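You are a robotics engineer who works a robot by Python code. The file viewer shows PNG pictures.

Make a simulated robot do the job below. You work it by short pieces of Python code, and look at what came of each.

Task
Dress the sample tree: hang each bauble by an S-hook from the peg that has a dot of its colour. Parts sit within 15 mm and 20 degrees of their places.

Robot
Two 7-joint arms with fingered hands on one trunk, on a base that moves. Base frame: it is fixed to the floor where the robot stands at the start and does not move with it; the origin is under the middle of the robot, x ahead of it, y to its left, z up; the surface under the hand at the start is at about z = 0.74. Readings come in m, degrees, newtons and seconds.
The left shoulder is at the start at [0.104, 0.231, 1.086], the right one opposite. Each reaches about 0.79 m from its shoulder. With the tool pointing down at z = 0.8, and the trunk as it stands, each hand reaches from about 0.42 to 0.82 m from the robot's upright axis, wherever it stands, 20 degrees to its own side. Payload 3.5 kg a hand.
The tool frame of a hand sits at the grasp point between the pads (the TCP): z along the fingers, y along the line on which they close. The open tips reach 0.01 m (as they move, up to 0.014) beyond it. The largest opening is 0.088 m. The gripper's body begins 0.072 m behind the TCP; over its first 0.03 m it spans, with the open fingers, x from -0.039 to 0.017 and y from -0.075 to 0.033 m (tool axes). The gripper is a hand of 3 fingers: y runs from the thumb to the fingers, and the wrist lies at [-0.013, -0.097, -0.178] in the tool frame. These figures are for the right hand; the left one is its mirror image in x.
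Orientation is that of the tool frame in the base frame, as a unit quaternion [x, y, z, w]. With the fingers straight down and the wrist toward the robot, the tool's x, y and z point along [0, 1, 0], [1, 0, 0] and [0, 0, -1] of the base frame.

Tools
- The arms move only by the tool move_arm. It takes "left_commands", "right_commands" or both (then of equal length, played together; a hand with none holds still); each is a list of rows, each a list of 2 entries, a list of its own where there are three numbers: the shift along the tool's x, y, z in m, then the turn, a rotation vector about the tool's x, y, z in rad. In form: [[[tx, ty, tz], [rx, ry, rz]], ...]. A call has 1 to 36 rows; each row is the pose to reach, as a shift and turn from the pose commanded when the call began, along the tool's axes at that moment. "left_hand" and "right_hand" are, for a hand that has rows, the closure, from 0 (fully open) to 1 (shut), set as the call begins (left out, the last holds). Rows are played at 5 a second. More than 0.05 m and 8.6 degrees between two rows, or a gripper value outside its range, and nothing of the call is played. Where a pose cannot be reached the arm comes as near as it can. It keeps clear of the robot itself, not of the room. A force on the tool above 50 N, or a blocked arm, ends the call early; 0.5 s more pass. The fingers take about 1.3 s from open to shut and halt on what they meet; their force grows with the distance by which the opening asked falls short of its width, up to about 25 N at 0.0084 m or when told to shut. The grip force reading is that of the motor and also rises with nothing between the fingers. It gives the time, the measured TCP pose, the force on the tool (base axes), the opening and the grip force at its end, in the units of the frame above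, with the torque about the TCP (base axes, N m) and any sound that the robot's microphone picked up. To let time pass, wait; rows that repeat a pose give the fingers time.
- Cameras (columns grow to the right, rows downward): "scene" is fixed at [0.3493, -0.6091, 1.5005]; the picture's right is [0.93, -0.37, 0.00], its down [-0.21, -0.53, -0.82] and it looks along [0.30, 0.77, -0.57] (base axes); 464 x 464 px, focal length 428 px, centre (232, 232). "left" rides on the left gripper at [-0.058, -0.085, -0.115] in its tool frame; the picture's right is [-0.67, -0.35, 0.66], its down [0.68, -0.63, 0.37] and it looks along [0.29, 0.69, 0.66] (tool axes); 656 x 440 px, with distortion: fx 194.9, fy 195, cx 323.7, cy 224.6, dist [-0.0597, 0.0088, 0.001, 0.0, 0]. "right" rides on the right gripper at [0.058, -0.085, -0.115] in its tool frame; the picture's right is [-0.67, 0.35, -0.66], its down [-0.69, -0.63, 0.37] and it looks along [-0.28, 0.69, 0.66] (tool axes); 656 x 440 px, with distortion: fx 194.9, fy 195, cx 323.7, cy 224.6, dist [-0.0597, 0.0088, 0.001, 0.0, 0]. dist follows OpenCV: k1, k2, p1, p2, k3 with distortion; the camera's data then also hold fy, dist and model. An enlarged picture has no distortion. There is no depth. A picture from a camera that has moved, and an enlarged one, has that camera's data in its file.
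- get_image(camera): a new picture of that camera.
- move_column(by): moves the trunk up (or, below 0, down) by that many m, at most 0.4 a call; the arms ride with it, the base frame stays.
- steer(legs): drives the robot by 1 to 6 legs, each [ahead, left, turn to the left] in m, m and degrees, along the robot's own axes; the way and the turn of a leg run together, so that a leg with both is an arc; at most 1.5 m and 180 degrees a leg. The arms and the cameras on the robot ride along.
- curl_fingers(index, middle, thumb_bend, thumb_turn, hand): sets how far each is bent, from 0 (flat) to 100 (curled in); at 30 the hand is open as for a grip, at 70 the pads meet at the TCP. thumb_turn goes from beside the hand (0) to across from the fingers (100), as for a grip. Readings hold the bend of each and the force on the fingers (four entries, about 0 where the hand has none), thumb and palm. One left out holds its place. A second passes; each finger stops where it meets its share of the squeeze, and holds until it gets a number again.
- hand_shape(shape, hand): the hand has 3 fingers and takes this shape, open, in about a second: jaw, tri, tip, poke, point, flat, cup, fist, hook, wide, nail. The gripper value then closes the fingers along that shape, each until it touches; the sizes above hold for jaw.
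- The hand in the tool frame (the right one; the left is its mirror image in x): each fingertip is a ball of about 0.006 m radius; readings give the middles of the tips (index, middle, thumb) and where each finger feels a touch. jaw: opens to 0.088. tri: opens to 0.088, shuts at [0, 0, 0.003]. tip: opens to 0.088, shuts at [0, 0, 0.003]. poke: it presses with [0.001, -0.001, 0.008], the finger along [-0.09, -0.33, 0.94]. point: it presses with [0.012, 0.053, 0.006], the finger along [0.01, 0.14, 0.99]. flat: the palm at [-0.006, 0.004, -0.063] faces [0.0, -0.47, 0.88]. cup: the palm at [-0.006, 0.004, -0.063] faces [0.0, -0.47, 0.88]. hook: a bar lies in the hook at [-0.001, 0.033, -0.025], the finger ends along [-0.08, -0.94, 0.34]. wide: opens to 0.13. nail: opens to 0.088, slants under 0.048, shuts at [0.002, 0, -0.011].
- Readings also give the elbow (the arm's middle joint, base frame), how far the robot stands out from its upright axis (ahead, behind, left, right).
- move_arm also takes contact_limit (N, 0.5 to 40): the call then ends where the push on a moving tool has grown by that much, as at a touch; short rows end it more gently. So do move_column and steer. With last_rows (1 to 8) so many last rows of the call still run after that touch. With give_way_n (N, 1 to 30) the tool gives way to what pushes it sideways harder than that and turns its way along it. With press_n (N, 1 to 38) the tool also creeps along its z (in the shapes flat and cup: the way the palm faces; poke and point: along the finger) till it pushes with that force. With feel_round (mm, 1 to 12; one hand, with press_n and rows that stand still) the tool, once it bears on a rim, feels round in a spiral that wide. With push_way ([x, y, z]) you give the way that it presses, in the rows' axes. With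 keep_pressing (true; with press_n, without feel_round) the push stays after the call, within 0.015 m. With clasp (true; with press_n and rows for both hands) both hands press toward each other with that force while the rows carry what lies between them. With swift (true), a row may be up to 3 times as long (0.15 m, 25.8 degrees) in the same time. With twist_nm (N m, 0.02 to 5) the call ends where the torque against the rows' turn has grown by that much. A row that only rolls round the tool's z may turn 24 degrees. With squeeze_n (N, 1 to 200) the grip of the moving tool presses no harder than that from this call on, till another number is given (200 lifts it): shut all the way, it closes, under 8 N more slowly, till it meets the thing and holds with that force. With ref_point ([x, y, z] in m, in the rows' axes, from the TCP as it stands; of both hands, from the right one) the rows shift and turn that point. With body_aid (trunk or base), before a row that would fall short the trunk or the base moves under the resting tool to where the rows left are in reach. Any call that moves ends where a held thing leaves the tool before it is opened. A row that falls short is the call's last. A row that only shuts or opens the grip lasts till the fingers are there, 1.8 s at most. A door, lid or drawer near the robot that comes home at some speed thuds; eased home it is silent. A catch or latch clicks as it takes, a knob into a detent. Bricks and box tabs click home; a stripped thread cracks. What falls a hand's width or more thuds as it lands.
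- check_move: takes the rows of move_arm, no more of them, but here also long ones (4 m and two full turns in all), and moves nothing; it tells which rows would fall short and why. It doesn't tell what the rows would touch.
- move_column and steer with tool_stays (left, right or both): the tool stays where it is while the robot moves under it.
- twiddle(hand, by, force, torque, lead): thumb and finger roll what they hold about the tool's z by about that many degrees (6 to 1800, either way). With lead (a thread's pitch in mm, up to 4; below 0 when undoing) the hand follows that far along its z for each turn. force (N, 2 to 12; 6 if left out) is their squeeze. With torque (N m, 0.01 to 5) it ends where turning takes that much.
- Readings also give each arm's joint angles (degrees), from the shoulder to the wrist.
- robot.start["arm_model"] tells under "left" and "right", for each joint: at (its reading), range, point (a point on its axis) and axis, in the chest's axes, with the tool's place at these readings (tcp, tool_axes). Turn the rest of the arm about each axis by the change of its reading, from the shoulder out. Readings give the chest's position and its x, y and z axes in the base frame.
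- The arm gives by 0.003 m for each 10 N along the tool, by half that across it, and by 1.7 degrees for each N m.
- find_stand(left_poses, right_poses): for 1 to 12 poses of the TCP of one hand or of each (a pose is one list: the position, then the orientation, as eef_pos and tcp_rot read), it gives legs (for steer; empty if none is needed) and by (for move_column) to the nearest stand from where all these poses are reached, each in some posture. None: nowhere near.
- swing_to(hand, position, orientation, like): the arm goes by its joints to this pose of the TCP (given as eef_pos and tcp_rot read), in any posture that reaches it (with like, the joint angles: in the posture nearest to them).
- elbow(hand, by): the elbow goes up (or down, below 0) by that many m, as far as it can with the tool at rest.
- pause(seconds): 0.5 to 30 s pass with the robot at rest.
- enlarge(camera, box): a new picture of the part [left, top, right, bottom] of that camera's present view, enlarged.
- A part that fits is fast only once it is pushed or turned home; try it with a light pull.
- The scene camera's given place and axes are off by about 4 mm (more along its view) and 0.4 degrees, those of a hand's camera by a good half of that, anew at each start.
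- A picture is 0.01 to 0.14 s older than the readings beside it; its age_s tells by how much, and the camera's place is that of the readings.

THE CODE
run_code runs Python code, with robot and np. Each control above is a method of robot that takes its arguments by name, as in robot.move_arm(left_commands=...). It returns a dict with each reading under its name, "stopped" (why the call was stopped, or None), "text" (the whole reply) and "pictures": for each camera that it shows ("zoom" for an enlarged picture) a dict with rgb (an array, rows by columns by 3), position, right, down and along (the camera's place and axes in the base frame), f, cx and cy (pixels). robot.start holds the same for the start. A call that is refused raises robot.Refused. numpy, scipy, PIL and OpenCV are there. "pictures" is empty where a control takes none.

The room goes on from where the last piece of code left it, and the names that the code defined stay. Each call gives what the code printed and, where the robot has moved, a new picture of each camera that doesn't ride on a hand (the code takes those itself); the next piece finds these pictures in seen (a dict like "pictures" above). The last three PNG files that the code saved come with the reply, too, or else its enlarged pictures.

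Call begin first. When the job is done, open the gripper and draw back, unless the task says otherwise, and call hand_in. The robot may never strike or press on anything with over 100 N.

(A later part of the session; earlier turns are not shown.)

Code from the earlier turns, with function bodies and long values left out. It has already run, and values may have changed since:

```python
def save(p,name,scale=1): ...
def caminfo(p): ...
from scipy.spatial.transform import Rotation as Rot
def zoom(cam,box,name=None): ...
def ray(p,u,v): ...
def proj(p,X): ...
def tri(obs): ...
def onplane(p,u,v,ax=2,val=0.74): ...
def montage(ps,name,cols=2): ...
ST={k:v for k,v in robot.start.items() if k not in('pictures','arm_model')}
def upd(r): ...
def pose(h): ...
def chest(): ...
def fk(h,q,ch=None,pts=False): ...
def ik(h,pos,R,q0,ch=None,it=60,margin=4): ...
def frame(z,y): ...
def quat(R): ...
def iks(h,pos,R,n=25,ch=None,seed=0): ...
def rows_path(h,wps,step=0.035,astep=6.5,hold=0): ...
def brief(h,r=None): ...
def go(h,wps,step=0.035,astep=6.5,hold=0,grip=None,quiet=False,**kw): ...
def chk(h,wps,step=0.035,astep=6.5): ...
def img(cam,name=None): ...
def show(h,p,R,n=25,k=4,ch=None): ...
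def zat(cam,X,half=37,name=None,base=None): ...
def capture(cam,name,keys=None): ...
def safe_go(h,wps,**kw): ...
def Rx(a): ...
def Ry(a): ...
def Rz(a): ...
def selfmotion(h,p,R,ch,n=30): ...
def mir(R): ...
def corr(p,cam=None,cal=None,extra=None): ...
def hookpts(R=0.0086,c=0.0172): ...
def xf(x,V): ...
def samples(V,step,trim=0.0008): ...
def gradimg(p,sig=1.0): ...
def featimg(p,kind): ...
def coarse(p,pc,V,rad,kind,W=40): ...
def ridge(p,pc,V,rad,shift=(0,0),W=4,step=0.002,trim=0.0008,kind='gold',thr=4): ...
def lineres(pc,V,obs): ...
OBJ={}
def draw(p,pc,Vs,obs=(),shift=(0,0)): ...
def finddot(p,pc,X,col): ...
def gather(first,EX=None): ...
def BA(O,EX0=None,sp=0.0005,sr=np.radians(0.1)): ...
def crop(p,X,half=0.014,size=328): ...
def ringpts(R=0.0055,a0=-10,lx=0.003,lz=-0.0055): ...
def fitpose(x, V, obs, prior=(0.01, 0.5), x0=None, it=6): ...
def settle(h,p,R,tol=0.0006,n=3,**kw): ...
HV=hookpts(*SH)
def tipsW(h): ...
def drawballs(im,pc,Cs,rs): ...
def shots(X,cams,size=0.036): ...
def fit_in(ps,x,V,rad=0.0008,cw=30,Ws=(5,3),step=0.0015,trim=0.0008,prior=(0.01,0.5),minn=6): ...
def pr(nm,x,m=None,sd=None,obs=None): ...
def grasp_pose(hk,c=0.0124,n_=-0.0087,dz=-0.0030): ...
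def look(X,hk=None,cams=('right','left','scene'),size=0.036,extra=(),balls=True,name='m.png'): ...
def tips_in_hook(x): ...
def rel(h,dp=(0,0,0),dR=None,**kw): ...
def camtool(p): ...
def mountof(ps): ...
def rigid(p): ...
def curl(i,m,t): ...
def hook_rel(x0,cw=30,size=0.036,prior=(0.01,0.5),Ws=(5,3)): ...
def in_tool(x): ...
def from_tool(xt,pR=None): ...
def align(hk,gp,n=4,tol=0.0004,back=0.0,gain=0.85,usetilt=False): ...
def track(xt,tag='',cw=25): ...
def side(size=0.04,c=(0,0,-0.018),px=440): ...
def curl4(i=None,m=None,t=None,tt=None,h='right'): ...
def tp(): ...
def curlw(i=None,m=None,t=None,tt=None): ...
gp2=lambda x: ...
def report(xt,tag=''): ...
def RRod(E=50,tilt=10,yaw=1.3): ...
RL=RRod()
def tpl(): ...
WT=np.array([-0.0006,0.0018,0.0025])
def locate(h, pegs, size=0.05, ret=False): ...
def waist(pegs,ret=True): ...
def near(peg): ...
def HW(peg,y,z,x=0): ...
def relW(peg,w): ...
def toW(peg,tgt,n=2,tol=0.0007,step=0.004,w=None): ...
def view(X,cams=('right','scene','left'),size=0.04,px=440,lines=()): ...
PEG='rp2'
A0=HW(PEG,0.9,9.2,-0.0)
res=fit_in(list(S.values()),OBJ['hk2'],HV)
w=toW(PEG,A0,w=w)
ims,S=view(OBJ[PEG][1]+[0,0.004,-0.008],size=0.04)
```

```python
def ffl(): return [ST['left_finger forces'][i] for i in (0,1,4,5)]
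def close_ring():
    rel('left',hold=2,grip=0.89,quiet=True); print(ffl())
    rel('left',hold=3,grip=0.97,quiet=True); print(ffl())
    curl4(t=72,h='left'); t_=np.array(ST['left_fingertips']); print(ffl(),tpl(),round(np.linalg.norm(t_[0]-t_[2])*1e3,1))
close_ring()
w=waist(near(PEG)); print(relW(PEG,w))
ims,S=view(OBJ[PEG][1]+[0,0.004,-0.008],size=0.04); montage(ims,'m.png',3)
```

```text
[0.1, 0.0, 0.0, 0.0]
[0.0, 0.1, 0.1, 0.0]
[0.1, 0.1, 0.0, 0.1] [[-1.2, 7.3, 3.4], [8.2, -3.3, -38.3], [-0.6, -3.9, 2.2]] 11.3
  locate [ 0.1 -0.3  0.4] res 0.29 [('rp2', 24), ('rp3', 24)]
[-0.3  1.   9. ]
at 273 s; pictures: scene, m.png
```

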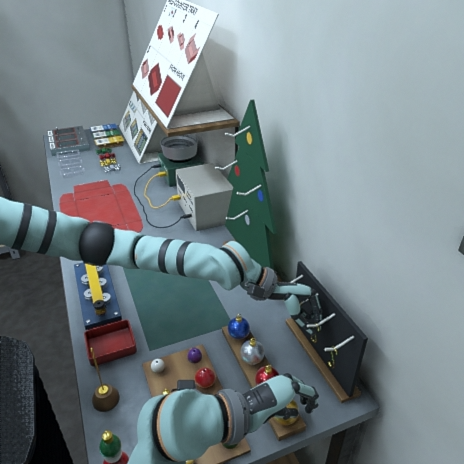

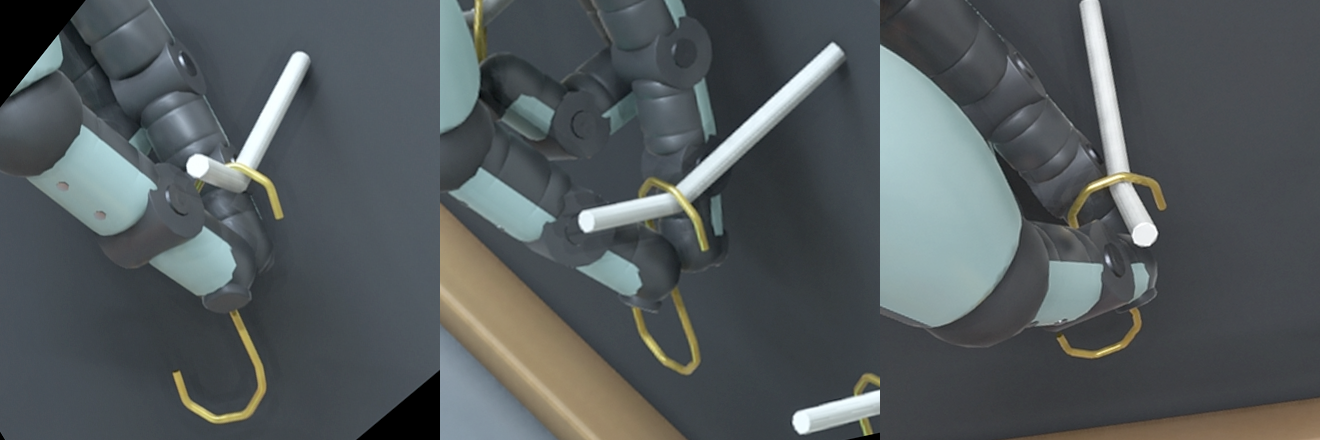

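```python
ims=[]
for y,z in ((7,16.3),(9.6,22),(9.6,27),(8,32)):
    w=toW(PEG,HW(PEG,y,z),n=1,step=0.002,w=w)
    im,S=view(OBJ[PEG][1]+[0,0.008,-0.006],size=0.036,px=328); ims+=im
    if max(ffl())>0.6: break
montage([ims[i] for j in range(3) for i in range(j,len(ims),3)],'m.png',len(ims)//3)
```

```text
waist at [-1.2  6.8 15.8] target [-0.   7.  16.3] ff [0.0, 0.0, 0.1, 0.0] None
waist at [ 1.5  9.8 22.5] target [-0.   9.6 22. ] ff [0.3, 0.1, 0.4, 0.1] None
waist at [-0.1  9.4 27.4] target [-0.   9.6 27. ] ff [0.7, 0.0, 0.7, 0.0] None
at 276 s; pictures: scene, m.png
```

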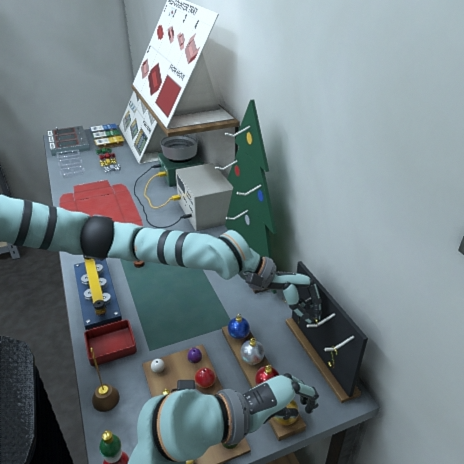

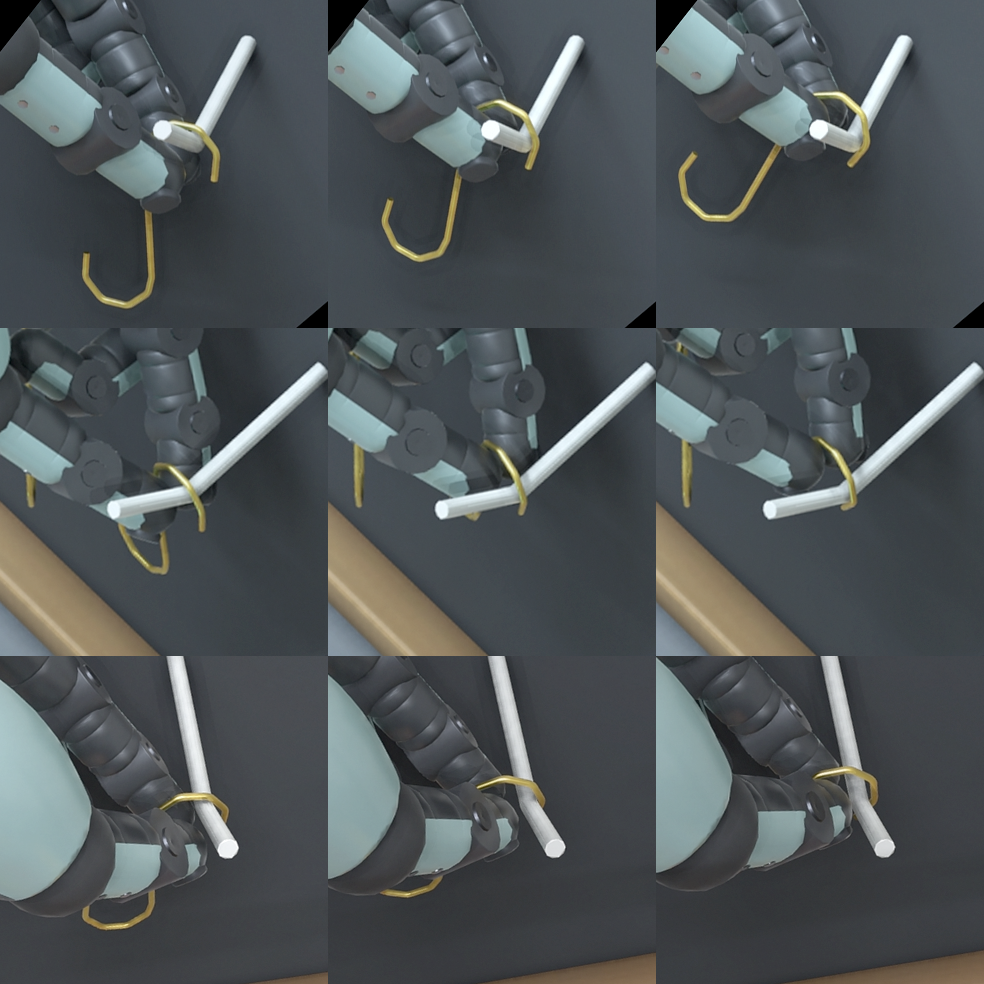

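```python
def dtip(): t_=np.array(ST['left_fingertips']); return round(np.linalg.norm(t_[0]-t_[2])*1e3,1)
curl4(t=71,h='left'); print(ffl(),tpl(),dtip())
ims,S=view(OBJ[PEG][1]+[0,0.008,-0.003],size=0.03)
upd(robot.pause(seconds=2)); print(ffl(),tpl(),dtip(),ST.get('left_touch'))
im2,S=view(OBJ[PEG][1]+[0,0.008,-0.003],size=0.03); montage(ims+im2,'m.png',3)
```

```text
[0.0, 0.1, 0.0, 0.0] [[-1.2, 7.3, 3.4], [8.2, -3.3, -38.3], [0.1, -6.2, 2.4]] 13.6
[0.0, 0.0, 0.0, 0.1] [[-1.2, 7.3, 3.4], [8.2, -3.3, -38.3], [0.0, -5.4, 1.0]] 13.0 [[-0.0008, 0.0039, 0.0003], None, [-0.0005, 0.0025, 0.0009]]
at 280 s; pictures: scene, m.png
```

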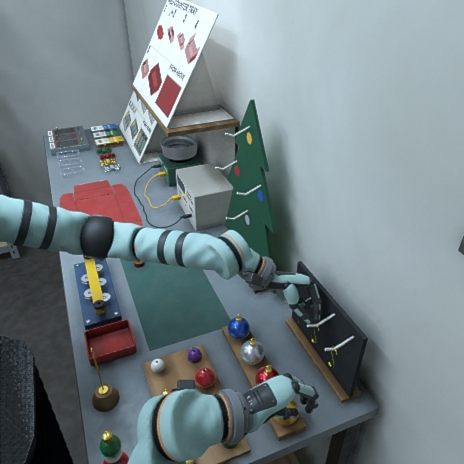

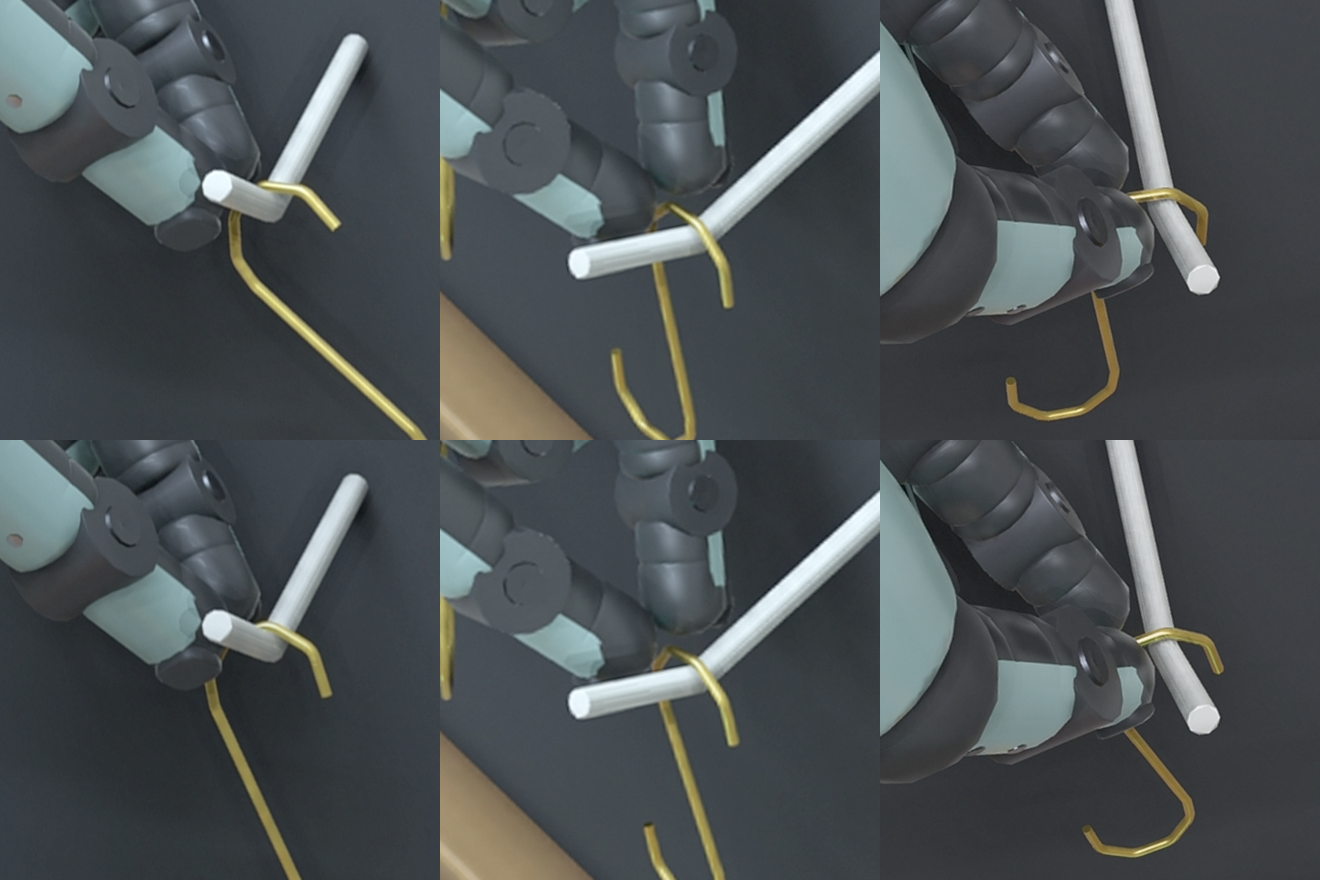

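```python
w=toW(PEG,HW(PEG,16,32),n=1,w=w)
rel('left',hold=3,grip=0.8,quiet=True)
upd(robot.pause(seconds=6))
def hook_now(x0,cams=('right','scene')):
    S=shots(x0[:3],list(cams),0.04)
    for c in S:
        if c!='scene': rigid(S[c])
    return fit_in(list(S.values()),x0,HV,cw=35,Ws=(8,5,3))
for k in range(3):
    res=hook_now(OBJ['hk2']); pr('hk2',*res); upd(robot.pause(seconds=0.6))
w=toW(PEG,HW(PEG,12,22),n=1)
w=toW(PEG,HW(PEG,0.5,8.5),w=w)
ims,S=view(OBJ[PEG][1]+[0,0.004,-0.008],size=0.04); montage(ims,'m.png',3)
```

```text
waist at [ 0.6 16.3 31.1] target [ 0. 16. 32.] ff [0.0, 0.0, 0.1, 0.0] None
hk2 [ 698.1 -140.5  862.1] [ 3.5 -0.   1.7] res 0.18 sd [0.09 0.08 0.12] [0.3 0.3 0.7] n [44, 44]
hk2 [ 698.1 -140.6  862. ] [3.5 0.  1.7] res 0.10 sd [0.09 0.07 0.12] [0.3 0.2 0.7] n [44, 44]
hk2 [ 698.1 -140.5  862.1] [ 3.5 -0.   1.7] res 0.05 sd [0.09 0.08 0.12] [0.3 0.2 0.7] n [44, 44]
waist at [-0.9 12.2 23.3] target [-0. 12. 22.] ff [0.0, 0.0, 0.0, 0.1] None
waist at [0.  1.4 9. ] target [0.  0.5 8.5] ff [0.1, 0.0, 0.0, 0.0] None
at 293 s; pictures: scene, m.png
```

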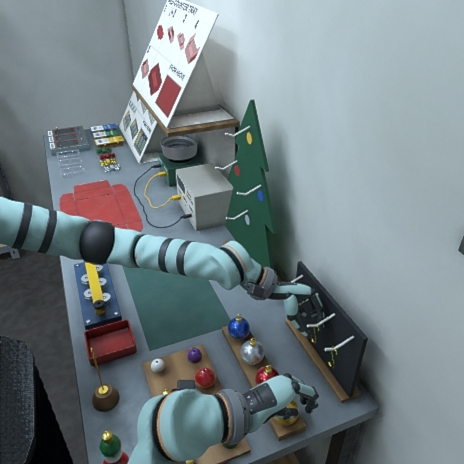

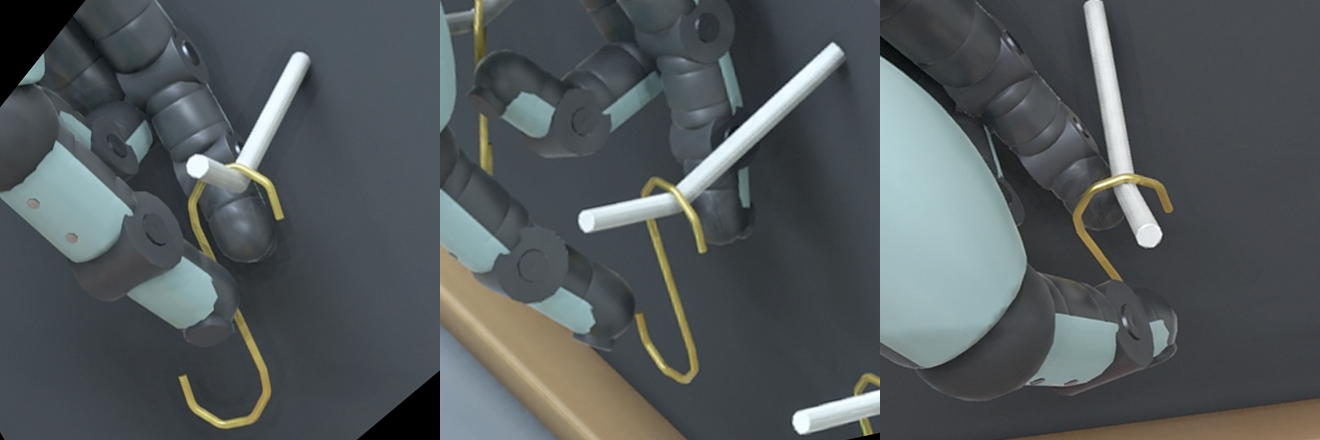

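```python
def close_ring(t=73):
    rel('left',hold=2,grip=0.89,quiet=True)
    rel('left',hold=3,grip=0.97,quiet=True)
    curl4(t=t,h='left'); print(ffl(),tpl(),dtip())
close_ring()
WT=np.array([-0.0008,0.0022,0.0024])
ims=[]
for x,y,z in ((0,3.5,11.5),(-7,3.5,14.3),(-13,3.5,16.7)):
    w=toW(PEG,HW(PEG,y,z,x),n=1,step=0.002)
    im,S=view(OBJ[PEG][1]+[-0.008,0.004,-0.008],size=0.036,px=400); ims+=im
    if max(ffl())>0.6: break
montage([ims[i] for j in range(3) for i in range(j,len(ims),3)],'m.png',len(ims)//3)
```

```text
[0.0, 0.1, 0.0, 0.0] [[-0.2, 7.7, 4.1], [7.6, -3.2, -38.8], [-0.7, -1.6, 1.4]] 9.7
waist at [-0.9  3.1 11.7] target [-0.   3.5 11.5] ff [0.1, 0.0, 0.0, 0.1] None
waist at [-6.5  3.8 13.9] target [-7.   3.5 14.3] ff [0.1, 0.1, 0.0, 0.0] None
waist at [-12.7   2.6  15.5] target [-13.    3.5  16.7] ff [0.4, 0.0, 0.0, 0.0] None
at 301 s; pictures: scene, m.png
```

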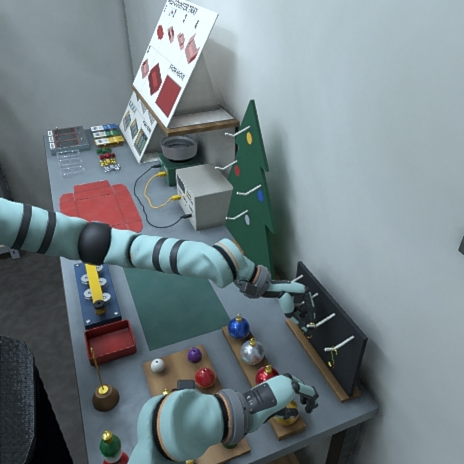

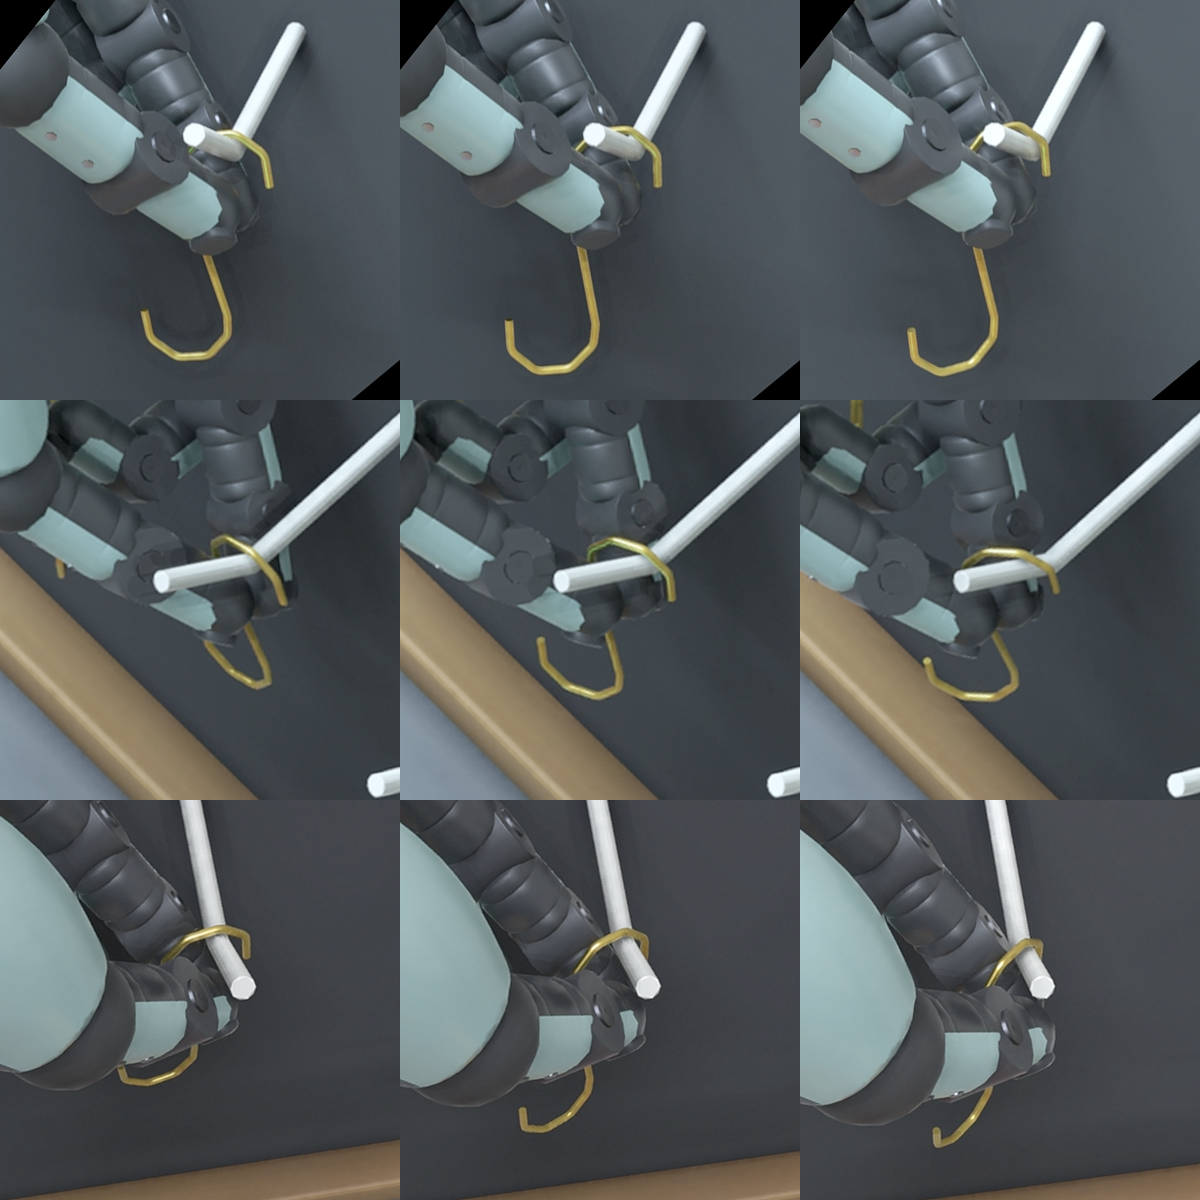

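```python
ims=[]
for x,y,z in ((-18,4,16),(-23,4,18),(-27,4,20)):
    w=toW(PEG,HW(PEG,y,z,x),n=1,step=0.0015,w=w)
    im,S=view(OBJ[PEG][1]+[-0.018,0.004,-0.006],size=0.036,px=400); ims+=im
    if max(ffl())>0.8: break
montage([ims[i] for j in range(3) for i in range(j,len(ims),3)],'m.png',len(ims)//3)
```

```text
waist at [-18.    4.7  17.4] target [-18.   4.  16.] ff [1.0, 0.0, 0.1, 0.0] None
at 302 s; pictures: scene, m.png
```

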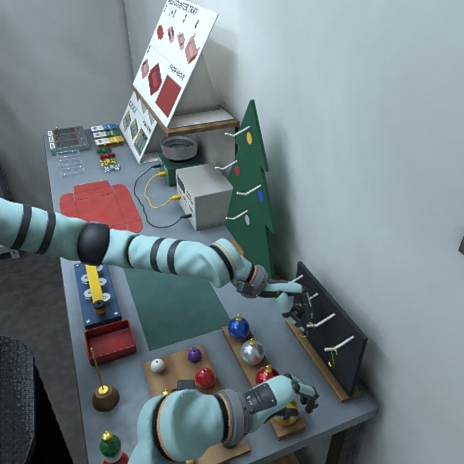

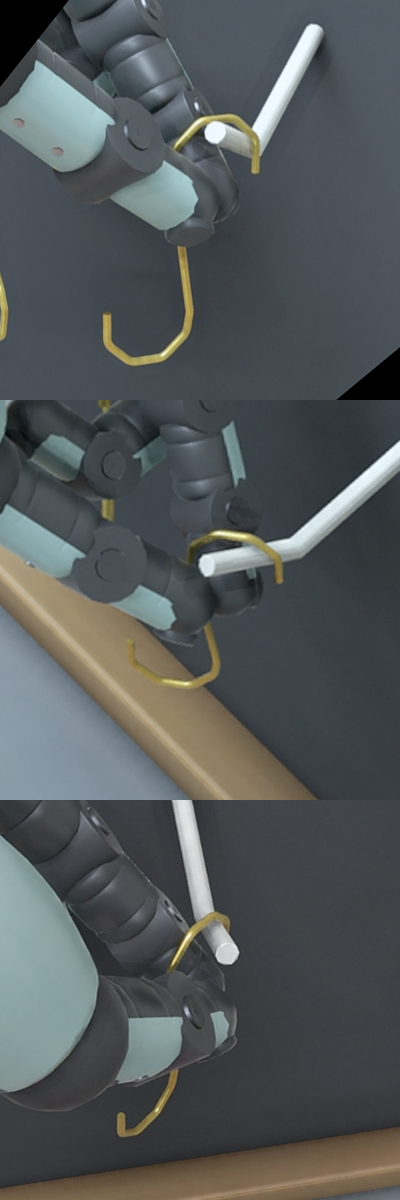

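```python
print(ST.get('left_touch'))
p,R=pose('left'); t_=ST['left_touch'][0]; print(relW(PEG,w+R@(np.array(t_)-WT)))
ims=[]
for x,y,z in ((-18,5.5,15),(-23,5,17),(-27,4.5,19.5)):
    w=toW(PEG,HW(PEG,y,z,x),n=1,step=0.0015,w=w)
    im,S=view(OBJ[PEG][1]+[-0.018,0.004,-0.006],size=0.036,px=400); ims+=im
    if max(ffl())>0.8: break
montage([ims[i] for j in range(3) for i in range(j,len(ims),3)],'m.png',len(ims)//3)
```

```text
[[0.0003, 0.0066, -0.0014], None, None]
[-14.3   8.4  20.2]
waist at [-19.3   5.6  14.2] target [-18.    5.5  15. ] ff [0.8, 0.0, 0.2, 0.0] None
waist at [-21.    5.2  18. ] target [-23.   5.  17.] ff [0.1, 0.0, 0.1, 0.0] None
waist at [-27.    3.7  18.6] target [-27.    4.5  19.5] ff [0.1, 0.0, 0.1, 0.0] None
at 305 s; pictures: scene, m.png
```

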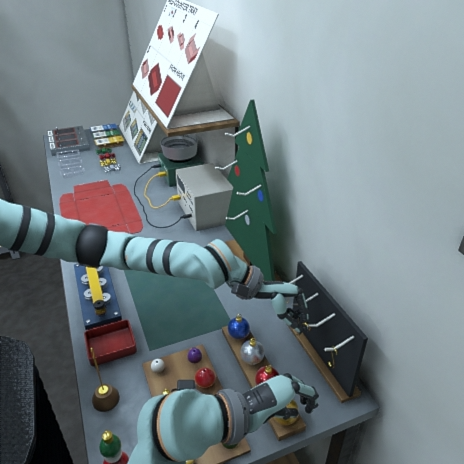

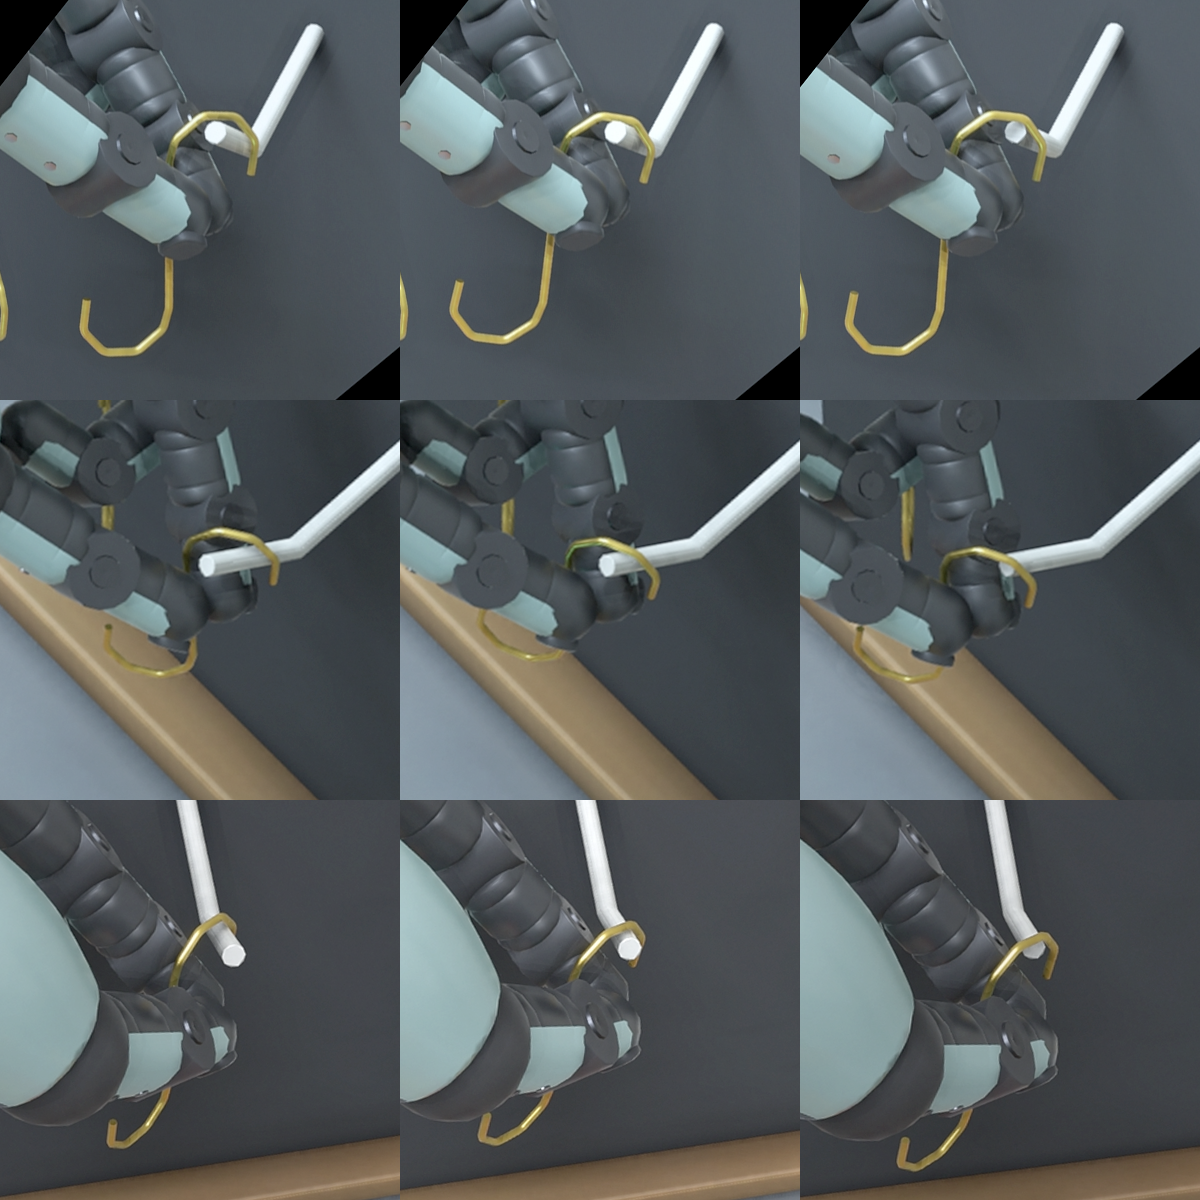

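```python
ims=[]
for x,y,z in ((-30,5.5,22),(-36,5.5,24)):
    w=toW(PEG,HW(PEG,y,z,x),n=1,step=0.001,w=w)
    im,S=view(OBJ[PEG][1]+[-0.028,0.004,-0.008],size=0.036,px=440); ims+=im
    if max(ffl())>0.8: break
montage(ims,'m.png',3)
```

```text
waist at [-31.6   5.2  22.6] target [-30.    5.5  22. ] ff [0.0, 0.1, 0.1, 0.0] None
waist at [-34.4   6.1  22.7] target [-36.    5.5  24. ] ff [0.1, 0.0, 0.0, 0.0] None
at 308 s; pictures: scene, m.png
```

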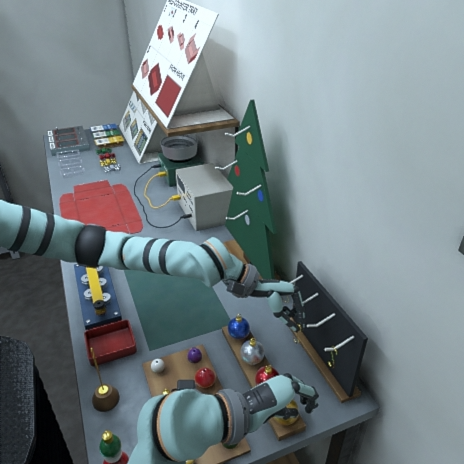

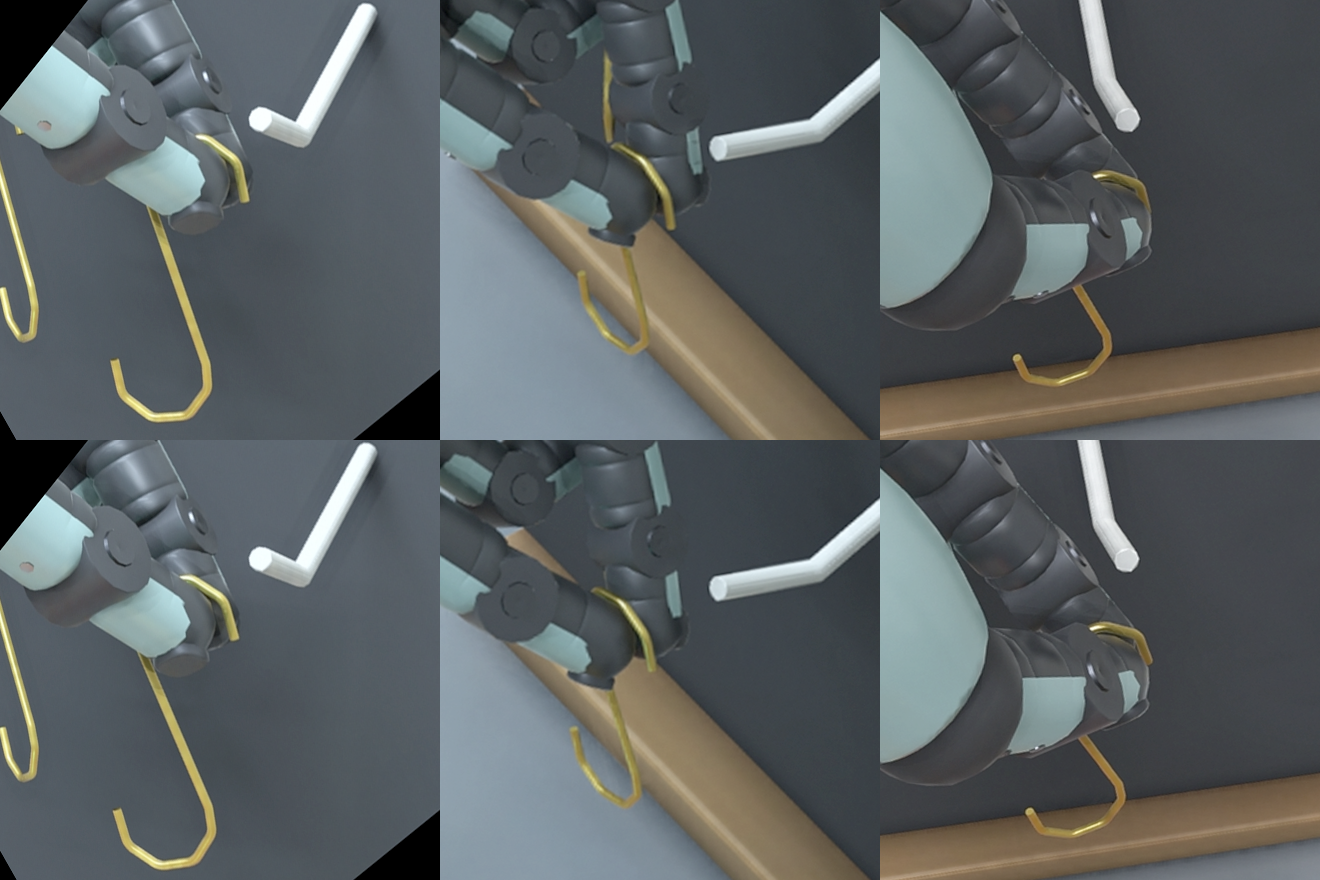

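```python
def smooth_rows(h,p1,R1,n,ref=np.zeros(3)):
    p0,R0=pose(h); R1=R0 if R1 is None else R1
    a=p0+R0@ref; b=np.array(p1); rv=Rot.from_matrix(R1@R0.T).as_rotvec(); rows=[]
    for i in range(1,n+1):
        s=i/n; s=s-np.sin(2*np.pi*s)/(2*np.pi)*0.8
        Ri=Rot.from_rotvec(rv*s).as_matrix()@R0; pi=a+(b-a)*s-Ri@ref
        rows.append([(R0.T@(pi-p0)).tolist(),Rot.from_matrix(R0.T@Ri).as_rotvec().tolist()])
    return rows
def glide(h,p1,R1=None,n=20,ref=np.zeros(3),quiet=False,**kw):
    rows=smooth_rows(h,p1,R1,n,ref)
    r=robot.check_move(**{h+'_commands':rows})
    if not r['text'].startswith('every row is in reach'): print('NOT MOVED:',r['text']); raise RuntimeError('unreachable')
    upd(robot.move_arm(**{h+'_commands':rows},**kw))
    if not quiet: brief(h); print('   elbow',ST[h+'_elbow'])
RU=RRod(85,15)
glide('left',[0.635,-0.13,0.94],RL,12,WT)
glide('left',[0.615,0.10,0.95],RU,32,WT)
glide('left',HW('tp_silver',1,48,-55),RU,18,WT)
ims,S=view(pose('left')[0]+[0.02,0,-0.02],cams=('scene','left'),size=0.06); montage(ims,'m.png',3)
```

```text
left pos [ 0.6304 -0.1274  0.9415] z [ 0.188 -0.628 -0.756] y [0.982 0.134 0.133] F [-0.2, -0.1, -0.7] open 0.0004 grip 0.1 q [61.1, 20.7, -35.6, 89.6, 44.0, -71.8, 96.5] stopped None t 310.4
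   elbow [0.3319, 0.1938, 0.9574]
left pos [0.6129 0.1017 0.9512] z [ 0.259 -0.085 -0.962] y [0.965 0.048 0.256] F [-0.4, -0.3, 0.1] open 0.0004 grip 0.1 q [55.7, 48.8, -32.4, 107.8, 57.2, -92.1, 83.2] stopped None t 317.8
   elbow [0.2929, 0.3323, 1.003]
left pos [0.6172 0.226  0.9336] z [ 0.262 -0.077 -0.962] y [0.965 0.044 0.259] F [-0.9, -0.9, 1.1] open 0.0004 grip 0.0 q [44.1, 62.6, -23.8, 103.4, 61.4, -72.0, 64.5] stopped None t 321.6
   elbow [0.2309, 0.3956, 1.016]
at 322 s; pictures: scene, m.png
```

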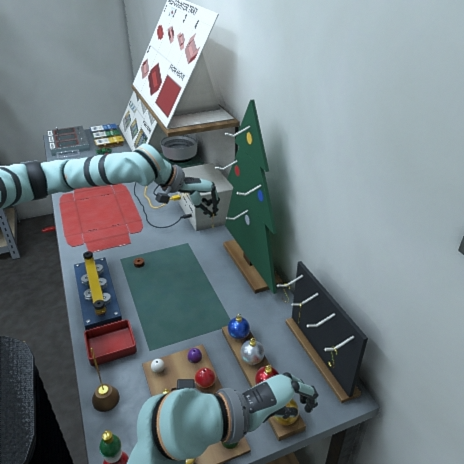

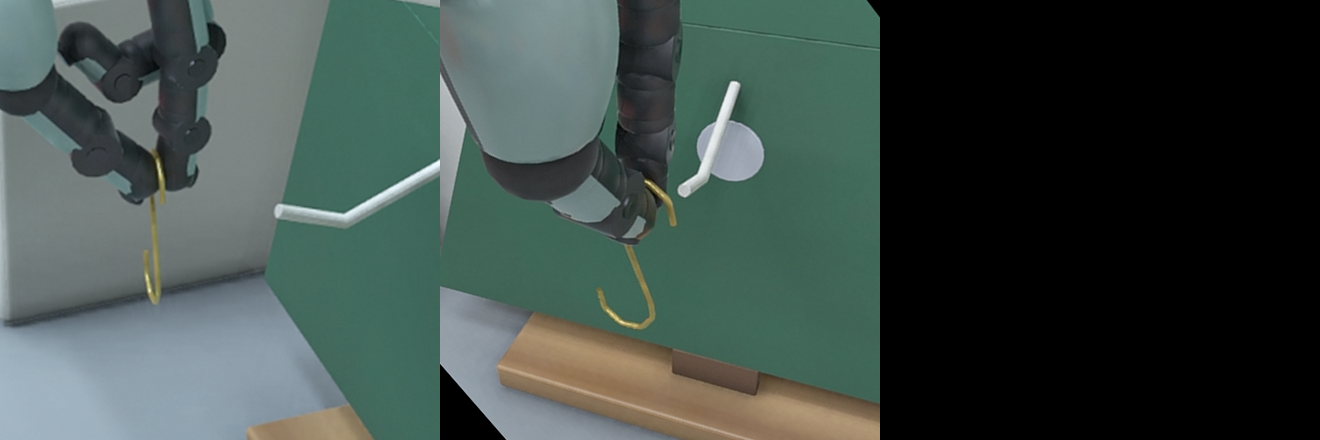

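```python
PEG='tp_silver'
def hook_on_rod(w):
    x0=np.r_[w+[0,0,-0.020],0,0,0.02]
    S=shots(x0[:3],['left','scene'],0.04); rigid(S['left'])
    S['left']['position']=S['left']['position']+(w-pose('left')[1]@WT-pose('left')[0])
    res=fit_in(list(S.values()),x0,HV,cw=30,Ws=(8,5,3),prior=(0.004,0.4)); x=res[0]
    V=xf(x,HV); print('hook: tip',relW(PEG,V[11]),'apex',relW(PEG,V[9]),'V7',relW(PEG,V[7]),'centre',relW(PEG,x[:3]),'rot',np.degrees(x[3:]).round(1),'res',round(res[1],2),[len(o) for _,o in res[3]])
    return x
w=waist(near(PEG)); print(relW(PEG,w)); x=hook_on_rod(w)
w=toW(PEG,HW(PEG,10,44,-25),n=1,step=0.004,w=w)
w=toW(PEG,HW(PEG,10,41,0),n=2,step=0.003,w=w)
x=hook_on_rod(w)
ims,S=view(OBJ[PEG][1]+[0,0.004,0.004],cams=('scene','left'),size=0.04,px=600,lines=[xf(x,HV),OBJ[PEG]]); montage(ims,'m.png',2)
```

```text
locate [-0.1  1.1  0.3] res 0.79 [('tp_silver', 17)]
[-54.2   0.6  49.9]
hook: tip [-56.6  -9.   47.5] apex [-55.5  -2.1  57.3] V7 [-54.    7.6  50.4] centre [-54.9   2.1  32.2] rot [ 9.8 -0.6 -7.7] res 0.18 [29, 36]
waist at [-24.9   9.6  44.4] target [-25.  10.  44.] ff [0.0, 0.0, 0.0, 0.1] None
waist at [ 0.6 10.  41.2] target [ 0. 10. 41.] ff [0.0, 0.1, 0.0, 0.1] None
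hook: tip [-1.6  0.2 38.2] apex [-0.6  7.1 48. ] V7 [ 1.  16.8 41.1] centre [ 0.3 11.3 22.9] rot [ 9.6 -1.1 -7.4] res 0.21 [28, 33]
at 326 s; pictures: scene, m.png
```

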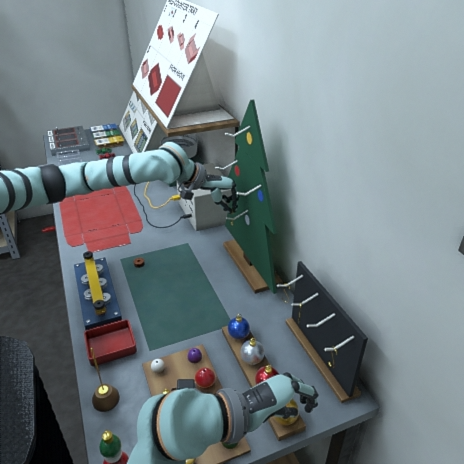

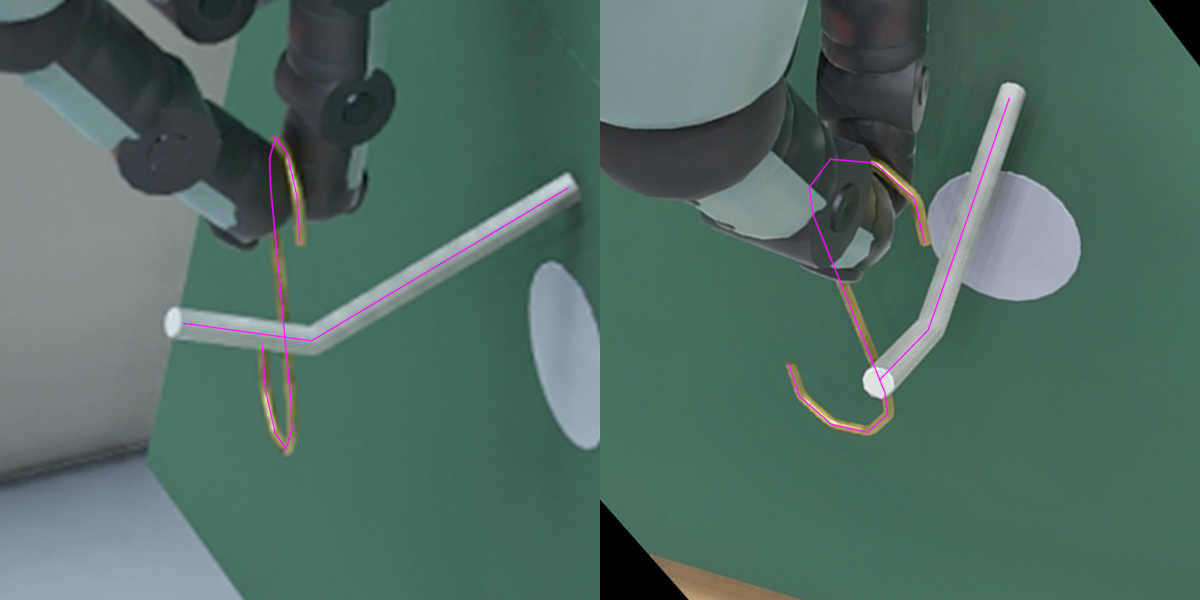

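```python
w=toW(PEG,HW(PEG,1.8,38,1.0),n=1,step=0.002,w=w)
w=toW(PEG,HW(PEG,1.8,35.8,1.0),n=2,step=0.002,w=w)
x=hook_on_rod(w)
ims,S=view(OBJ[PEG][1]+[0,0.0,0.0],cams=('scene','left'),size=0.035,px=600); montage(ims,'m.png',2)
```

```text
waist at [ 0.9  2.1 37.5] target [ 1.   1.8 38. ] ff [0.1, 0.1, 0.1, 0.1] None
waist at [ 1.3  1.8 36.6] target [ 1.   1.8 35.8] ff [0.0, 0.0, 0.1, 0.0] None
hook: tip [-0.7 -7.8 33.3] apex [ 0.3 -0.9 43.1] V7 [ 1.8  8.8 36.1] centre [ 1.1  3.3 17.9] rot [ 9.4 -1.  -7.4] res 0.17 [29, 36]
at 329 s; pictures: scene, m.png
```

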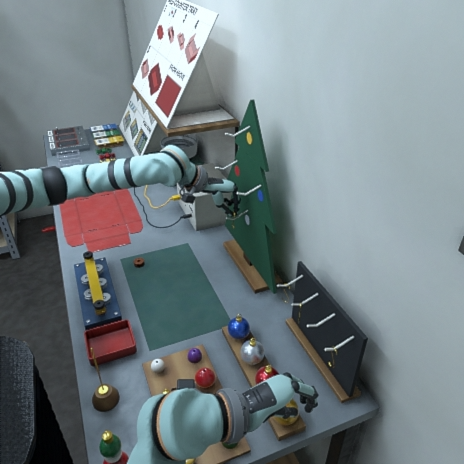

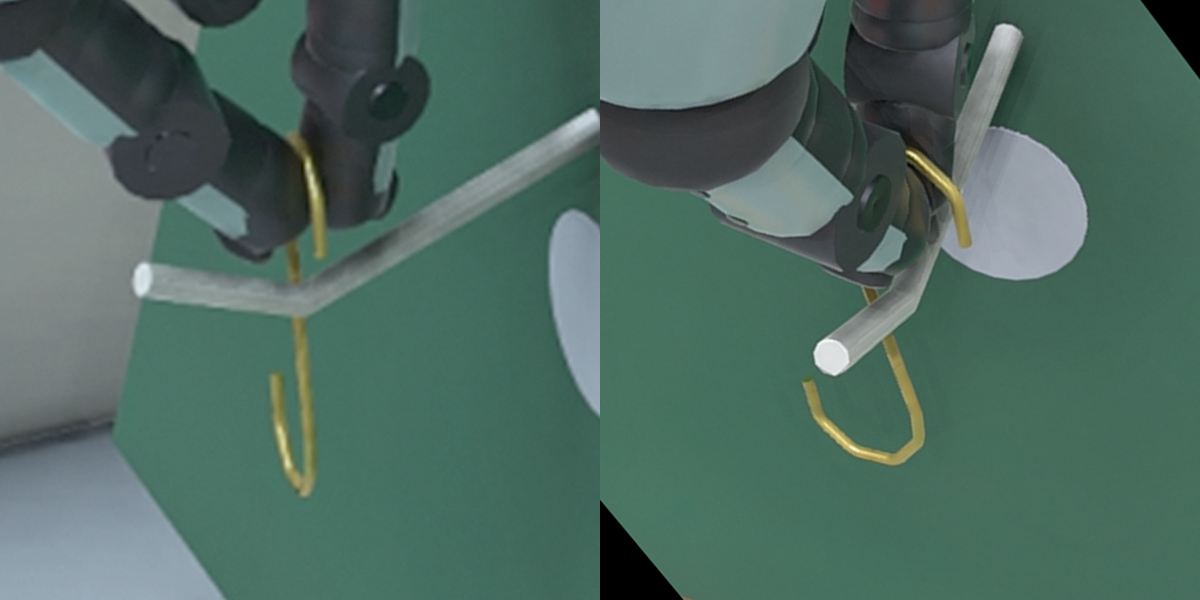

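```python
w=toW(PEG,HW(PEG,1.4,34.8,1.0),n=1,step=0.002,w=w)
ims=[]
for t in (71.5,70):
    curl4(t=t,h='left'); print(t,dtip(),ffl())
    im,S=view(OBJ[PEG][1]+[0,0.0,-0.004],cams=('scene','left'),size=0.035,px=440); ims+=im
rel('left',hold=3,grip=0.88,quiet=True)
im,S=view(OBJ[PEG][1]+[0,0.0,-0.004],cams=('scene','left'),size=0.035,px=440); ims+=im
montage(ims[0::2]+ims[1::2],'m.png',3)
```

```text
waist at [ 2.3  0.9 35.1] target [ 1.   1.4 34.8] ff [0.2, 0.0, 0.0, 0.1] None
71.5 12.7 [0.0, 0.0, 4.6, 0.1]
70 15.7 [0.0, 0.0, 4.9, 0.0]
at 333 s; pictures: scene, m.png
```

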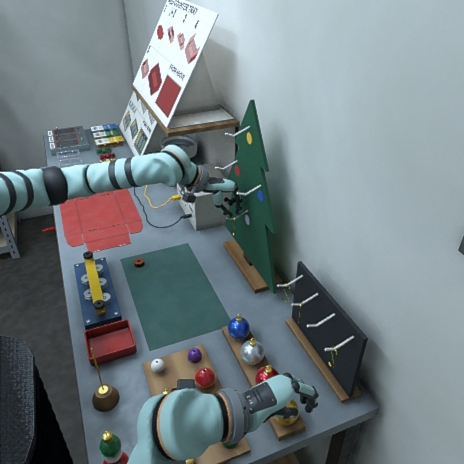

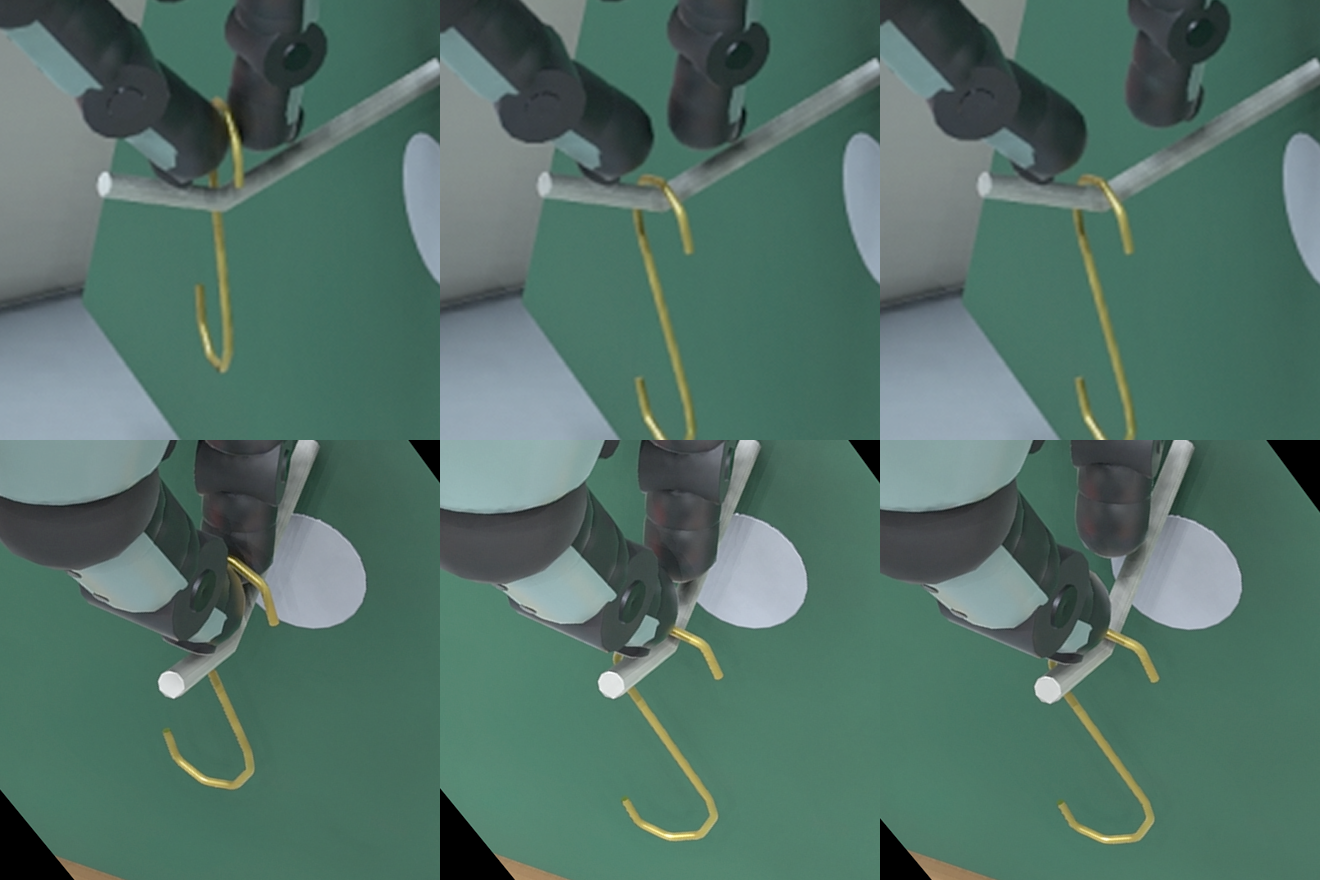

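```python
print(ffl())
rel('left',[0,0,0.012],step=0.003,hold=1); print(ffl())
rel('left',[-0.02,0,0.015],step=0.006,quiet=True); rel('left',[-0.04,0,0.005],step=0.01,hold=1)
def peg_check(pegs):
    ims=[]
    for k in pegs:
        s=shots(OBJ[k][1],['scene'],0.04)['scene']; pc=corr(s)
        o=ridge(s,pc,OBJ[k],0.002,W=8,step=0.002,trim=0.003,kind='white'); r=lineres(pc,OBJ[k],o) if len(o) else [np.nan]
        print(k,'offset px',np.round(np.median(np.abs(r)),2),len(o)); ims.append(draw(s,pc,[OBJ[k]]))
    return ims
ims=peg_check(['tp_gold','tp_blue','tp_silver'])
upd(robot.pause(seconds=3))
TH={}
res=hook_now(np.r_[HW(PEG,0,0),0,0,0.02],('left','scene')); pr('silver hook',*res); TH['silver']=res[0]
montage(ims,'m.png',3)
```

```text
[0.0, 0.1, 7.9, 0.0]
left pos [0.6727 0.2292 0.9311] z [ 0.263 -0.075 -0.962] y [0.964 0.044 0.261] F [-0.3, -1.2, 0.0] open 0.0093 grip 0.1 q [52.3, 56.0, -26.9, 88.2, 61.0, -68.1, 55.4] stopped None t 335.2
   err [-0.0009  0.0004 -0.0022]
[0.0, 0.0, 0.1, 0.0]
left pos [0.6128 0.2287 0.9516] z [ 0.263 -0.079 -0.962] y [0.965 0.042 0.261] F [0.1, 0.2, 0.1] open 0.0105 grip 0.0 q [45.6, 65.0, -24.1, 104.6, 64.1, -73.2, 65.7] stopped None t 337.9
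   err [-0.0006  0.0001  0.0008]
tp_gold offset px 0.25 24
tp_blue offset px 0.0 24
tp_silver offset px 0.25 24
silver hook [674.7 226.7 881.6] [-0.8 -0.4  8.8] res 0.21 sd [0.11 0.09 0.15] [0.3 0.2 0.7] n [46, 44]
at 341 s; pictures: scene, m.png
```

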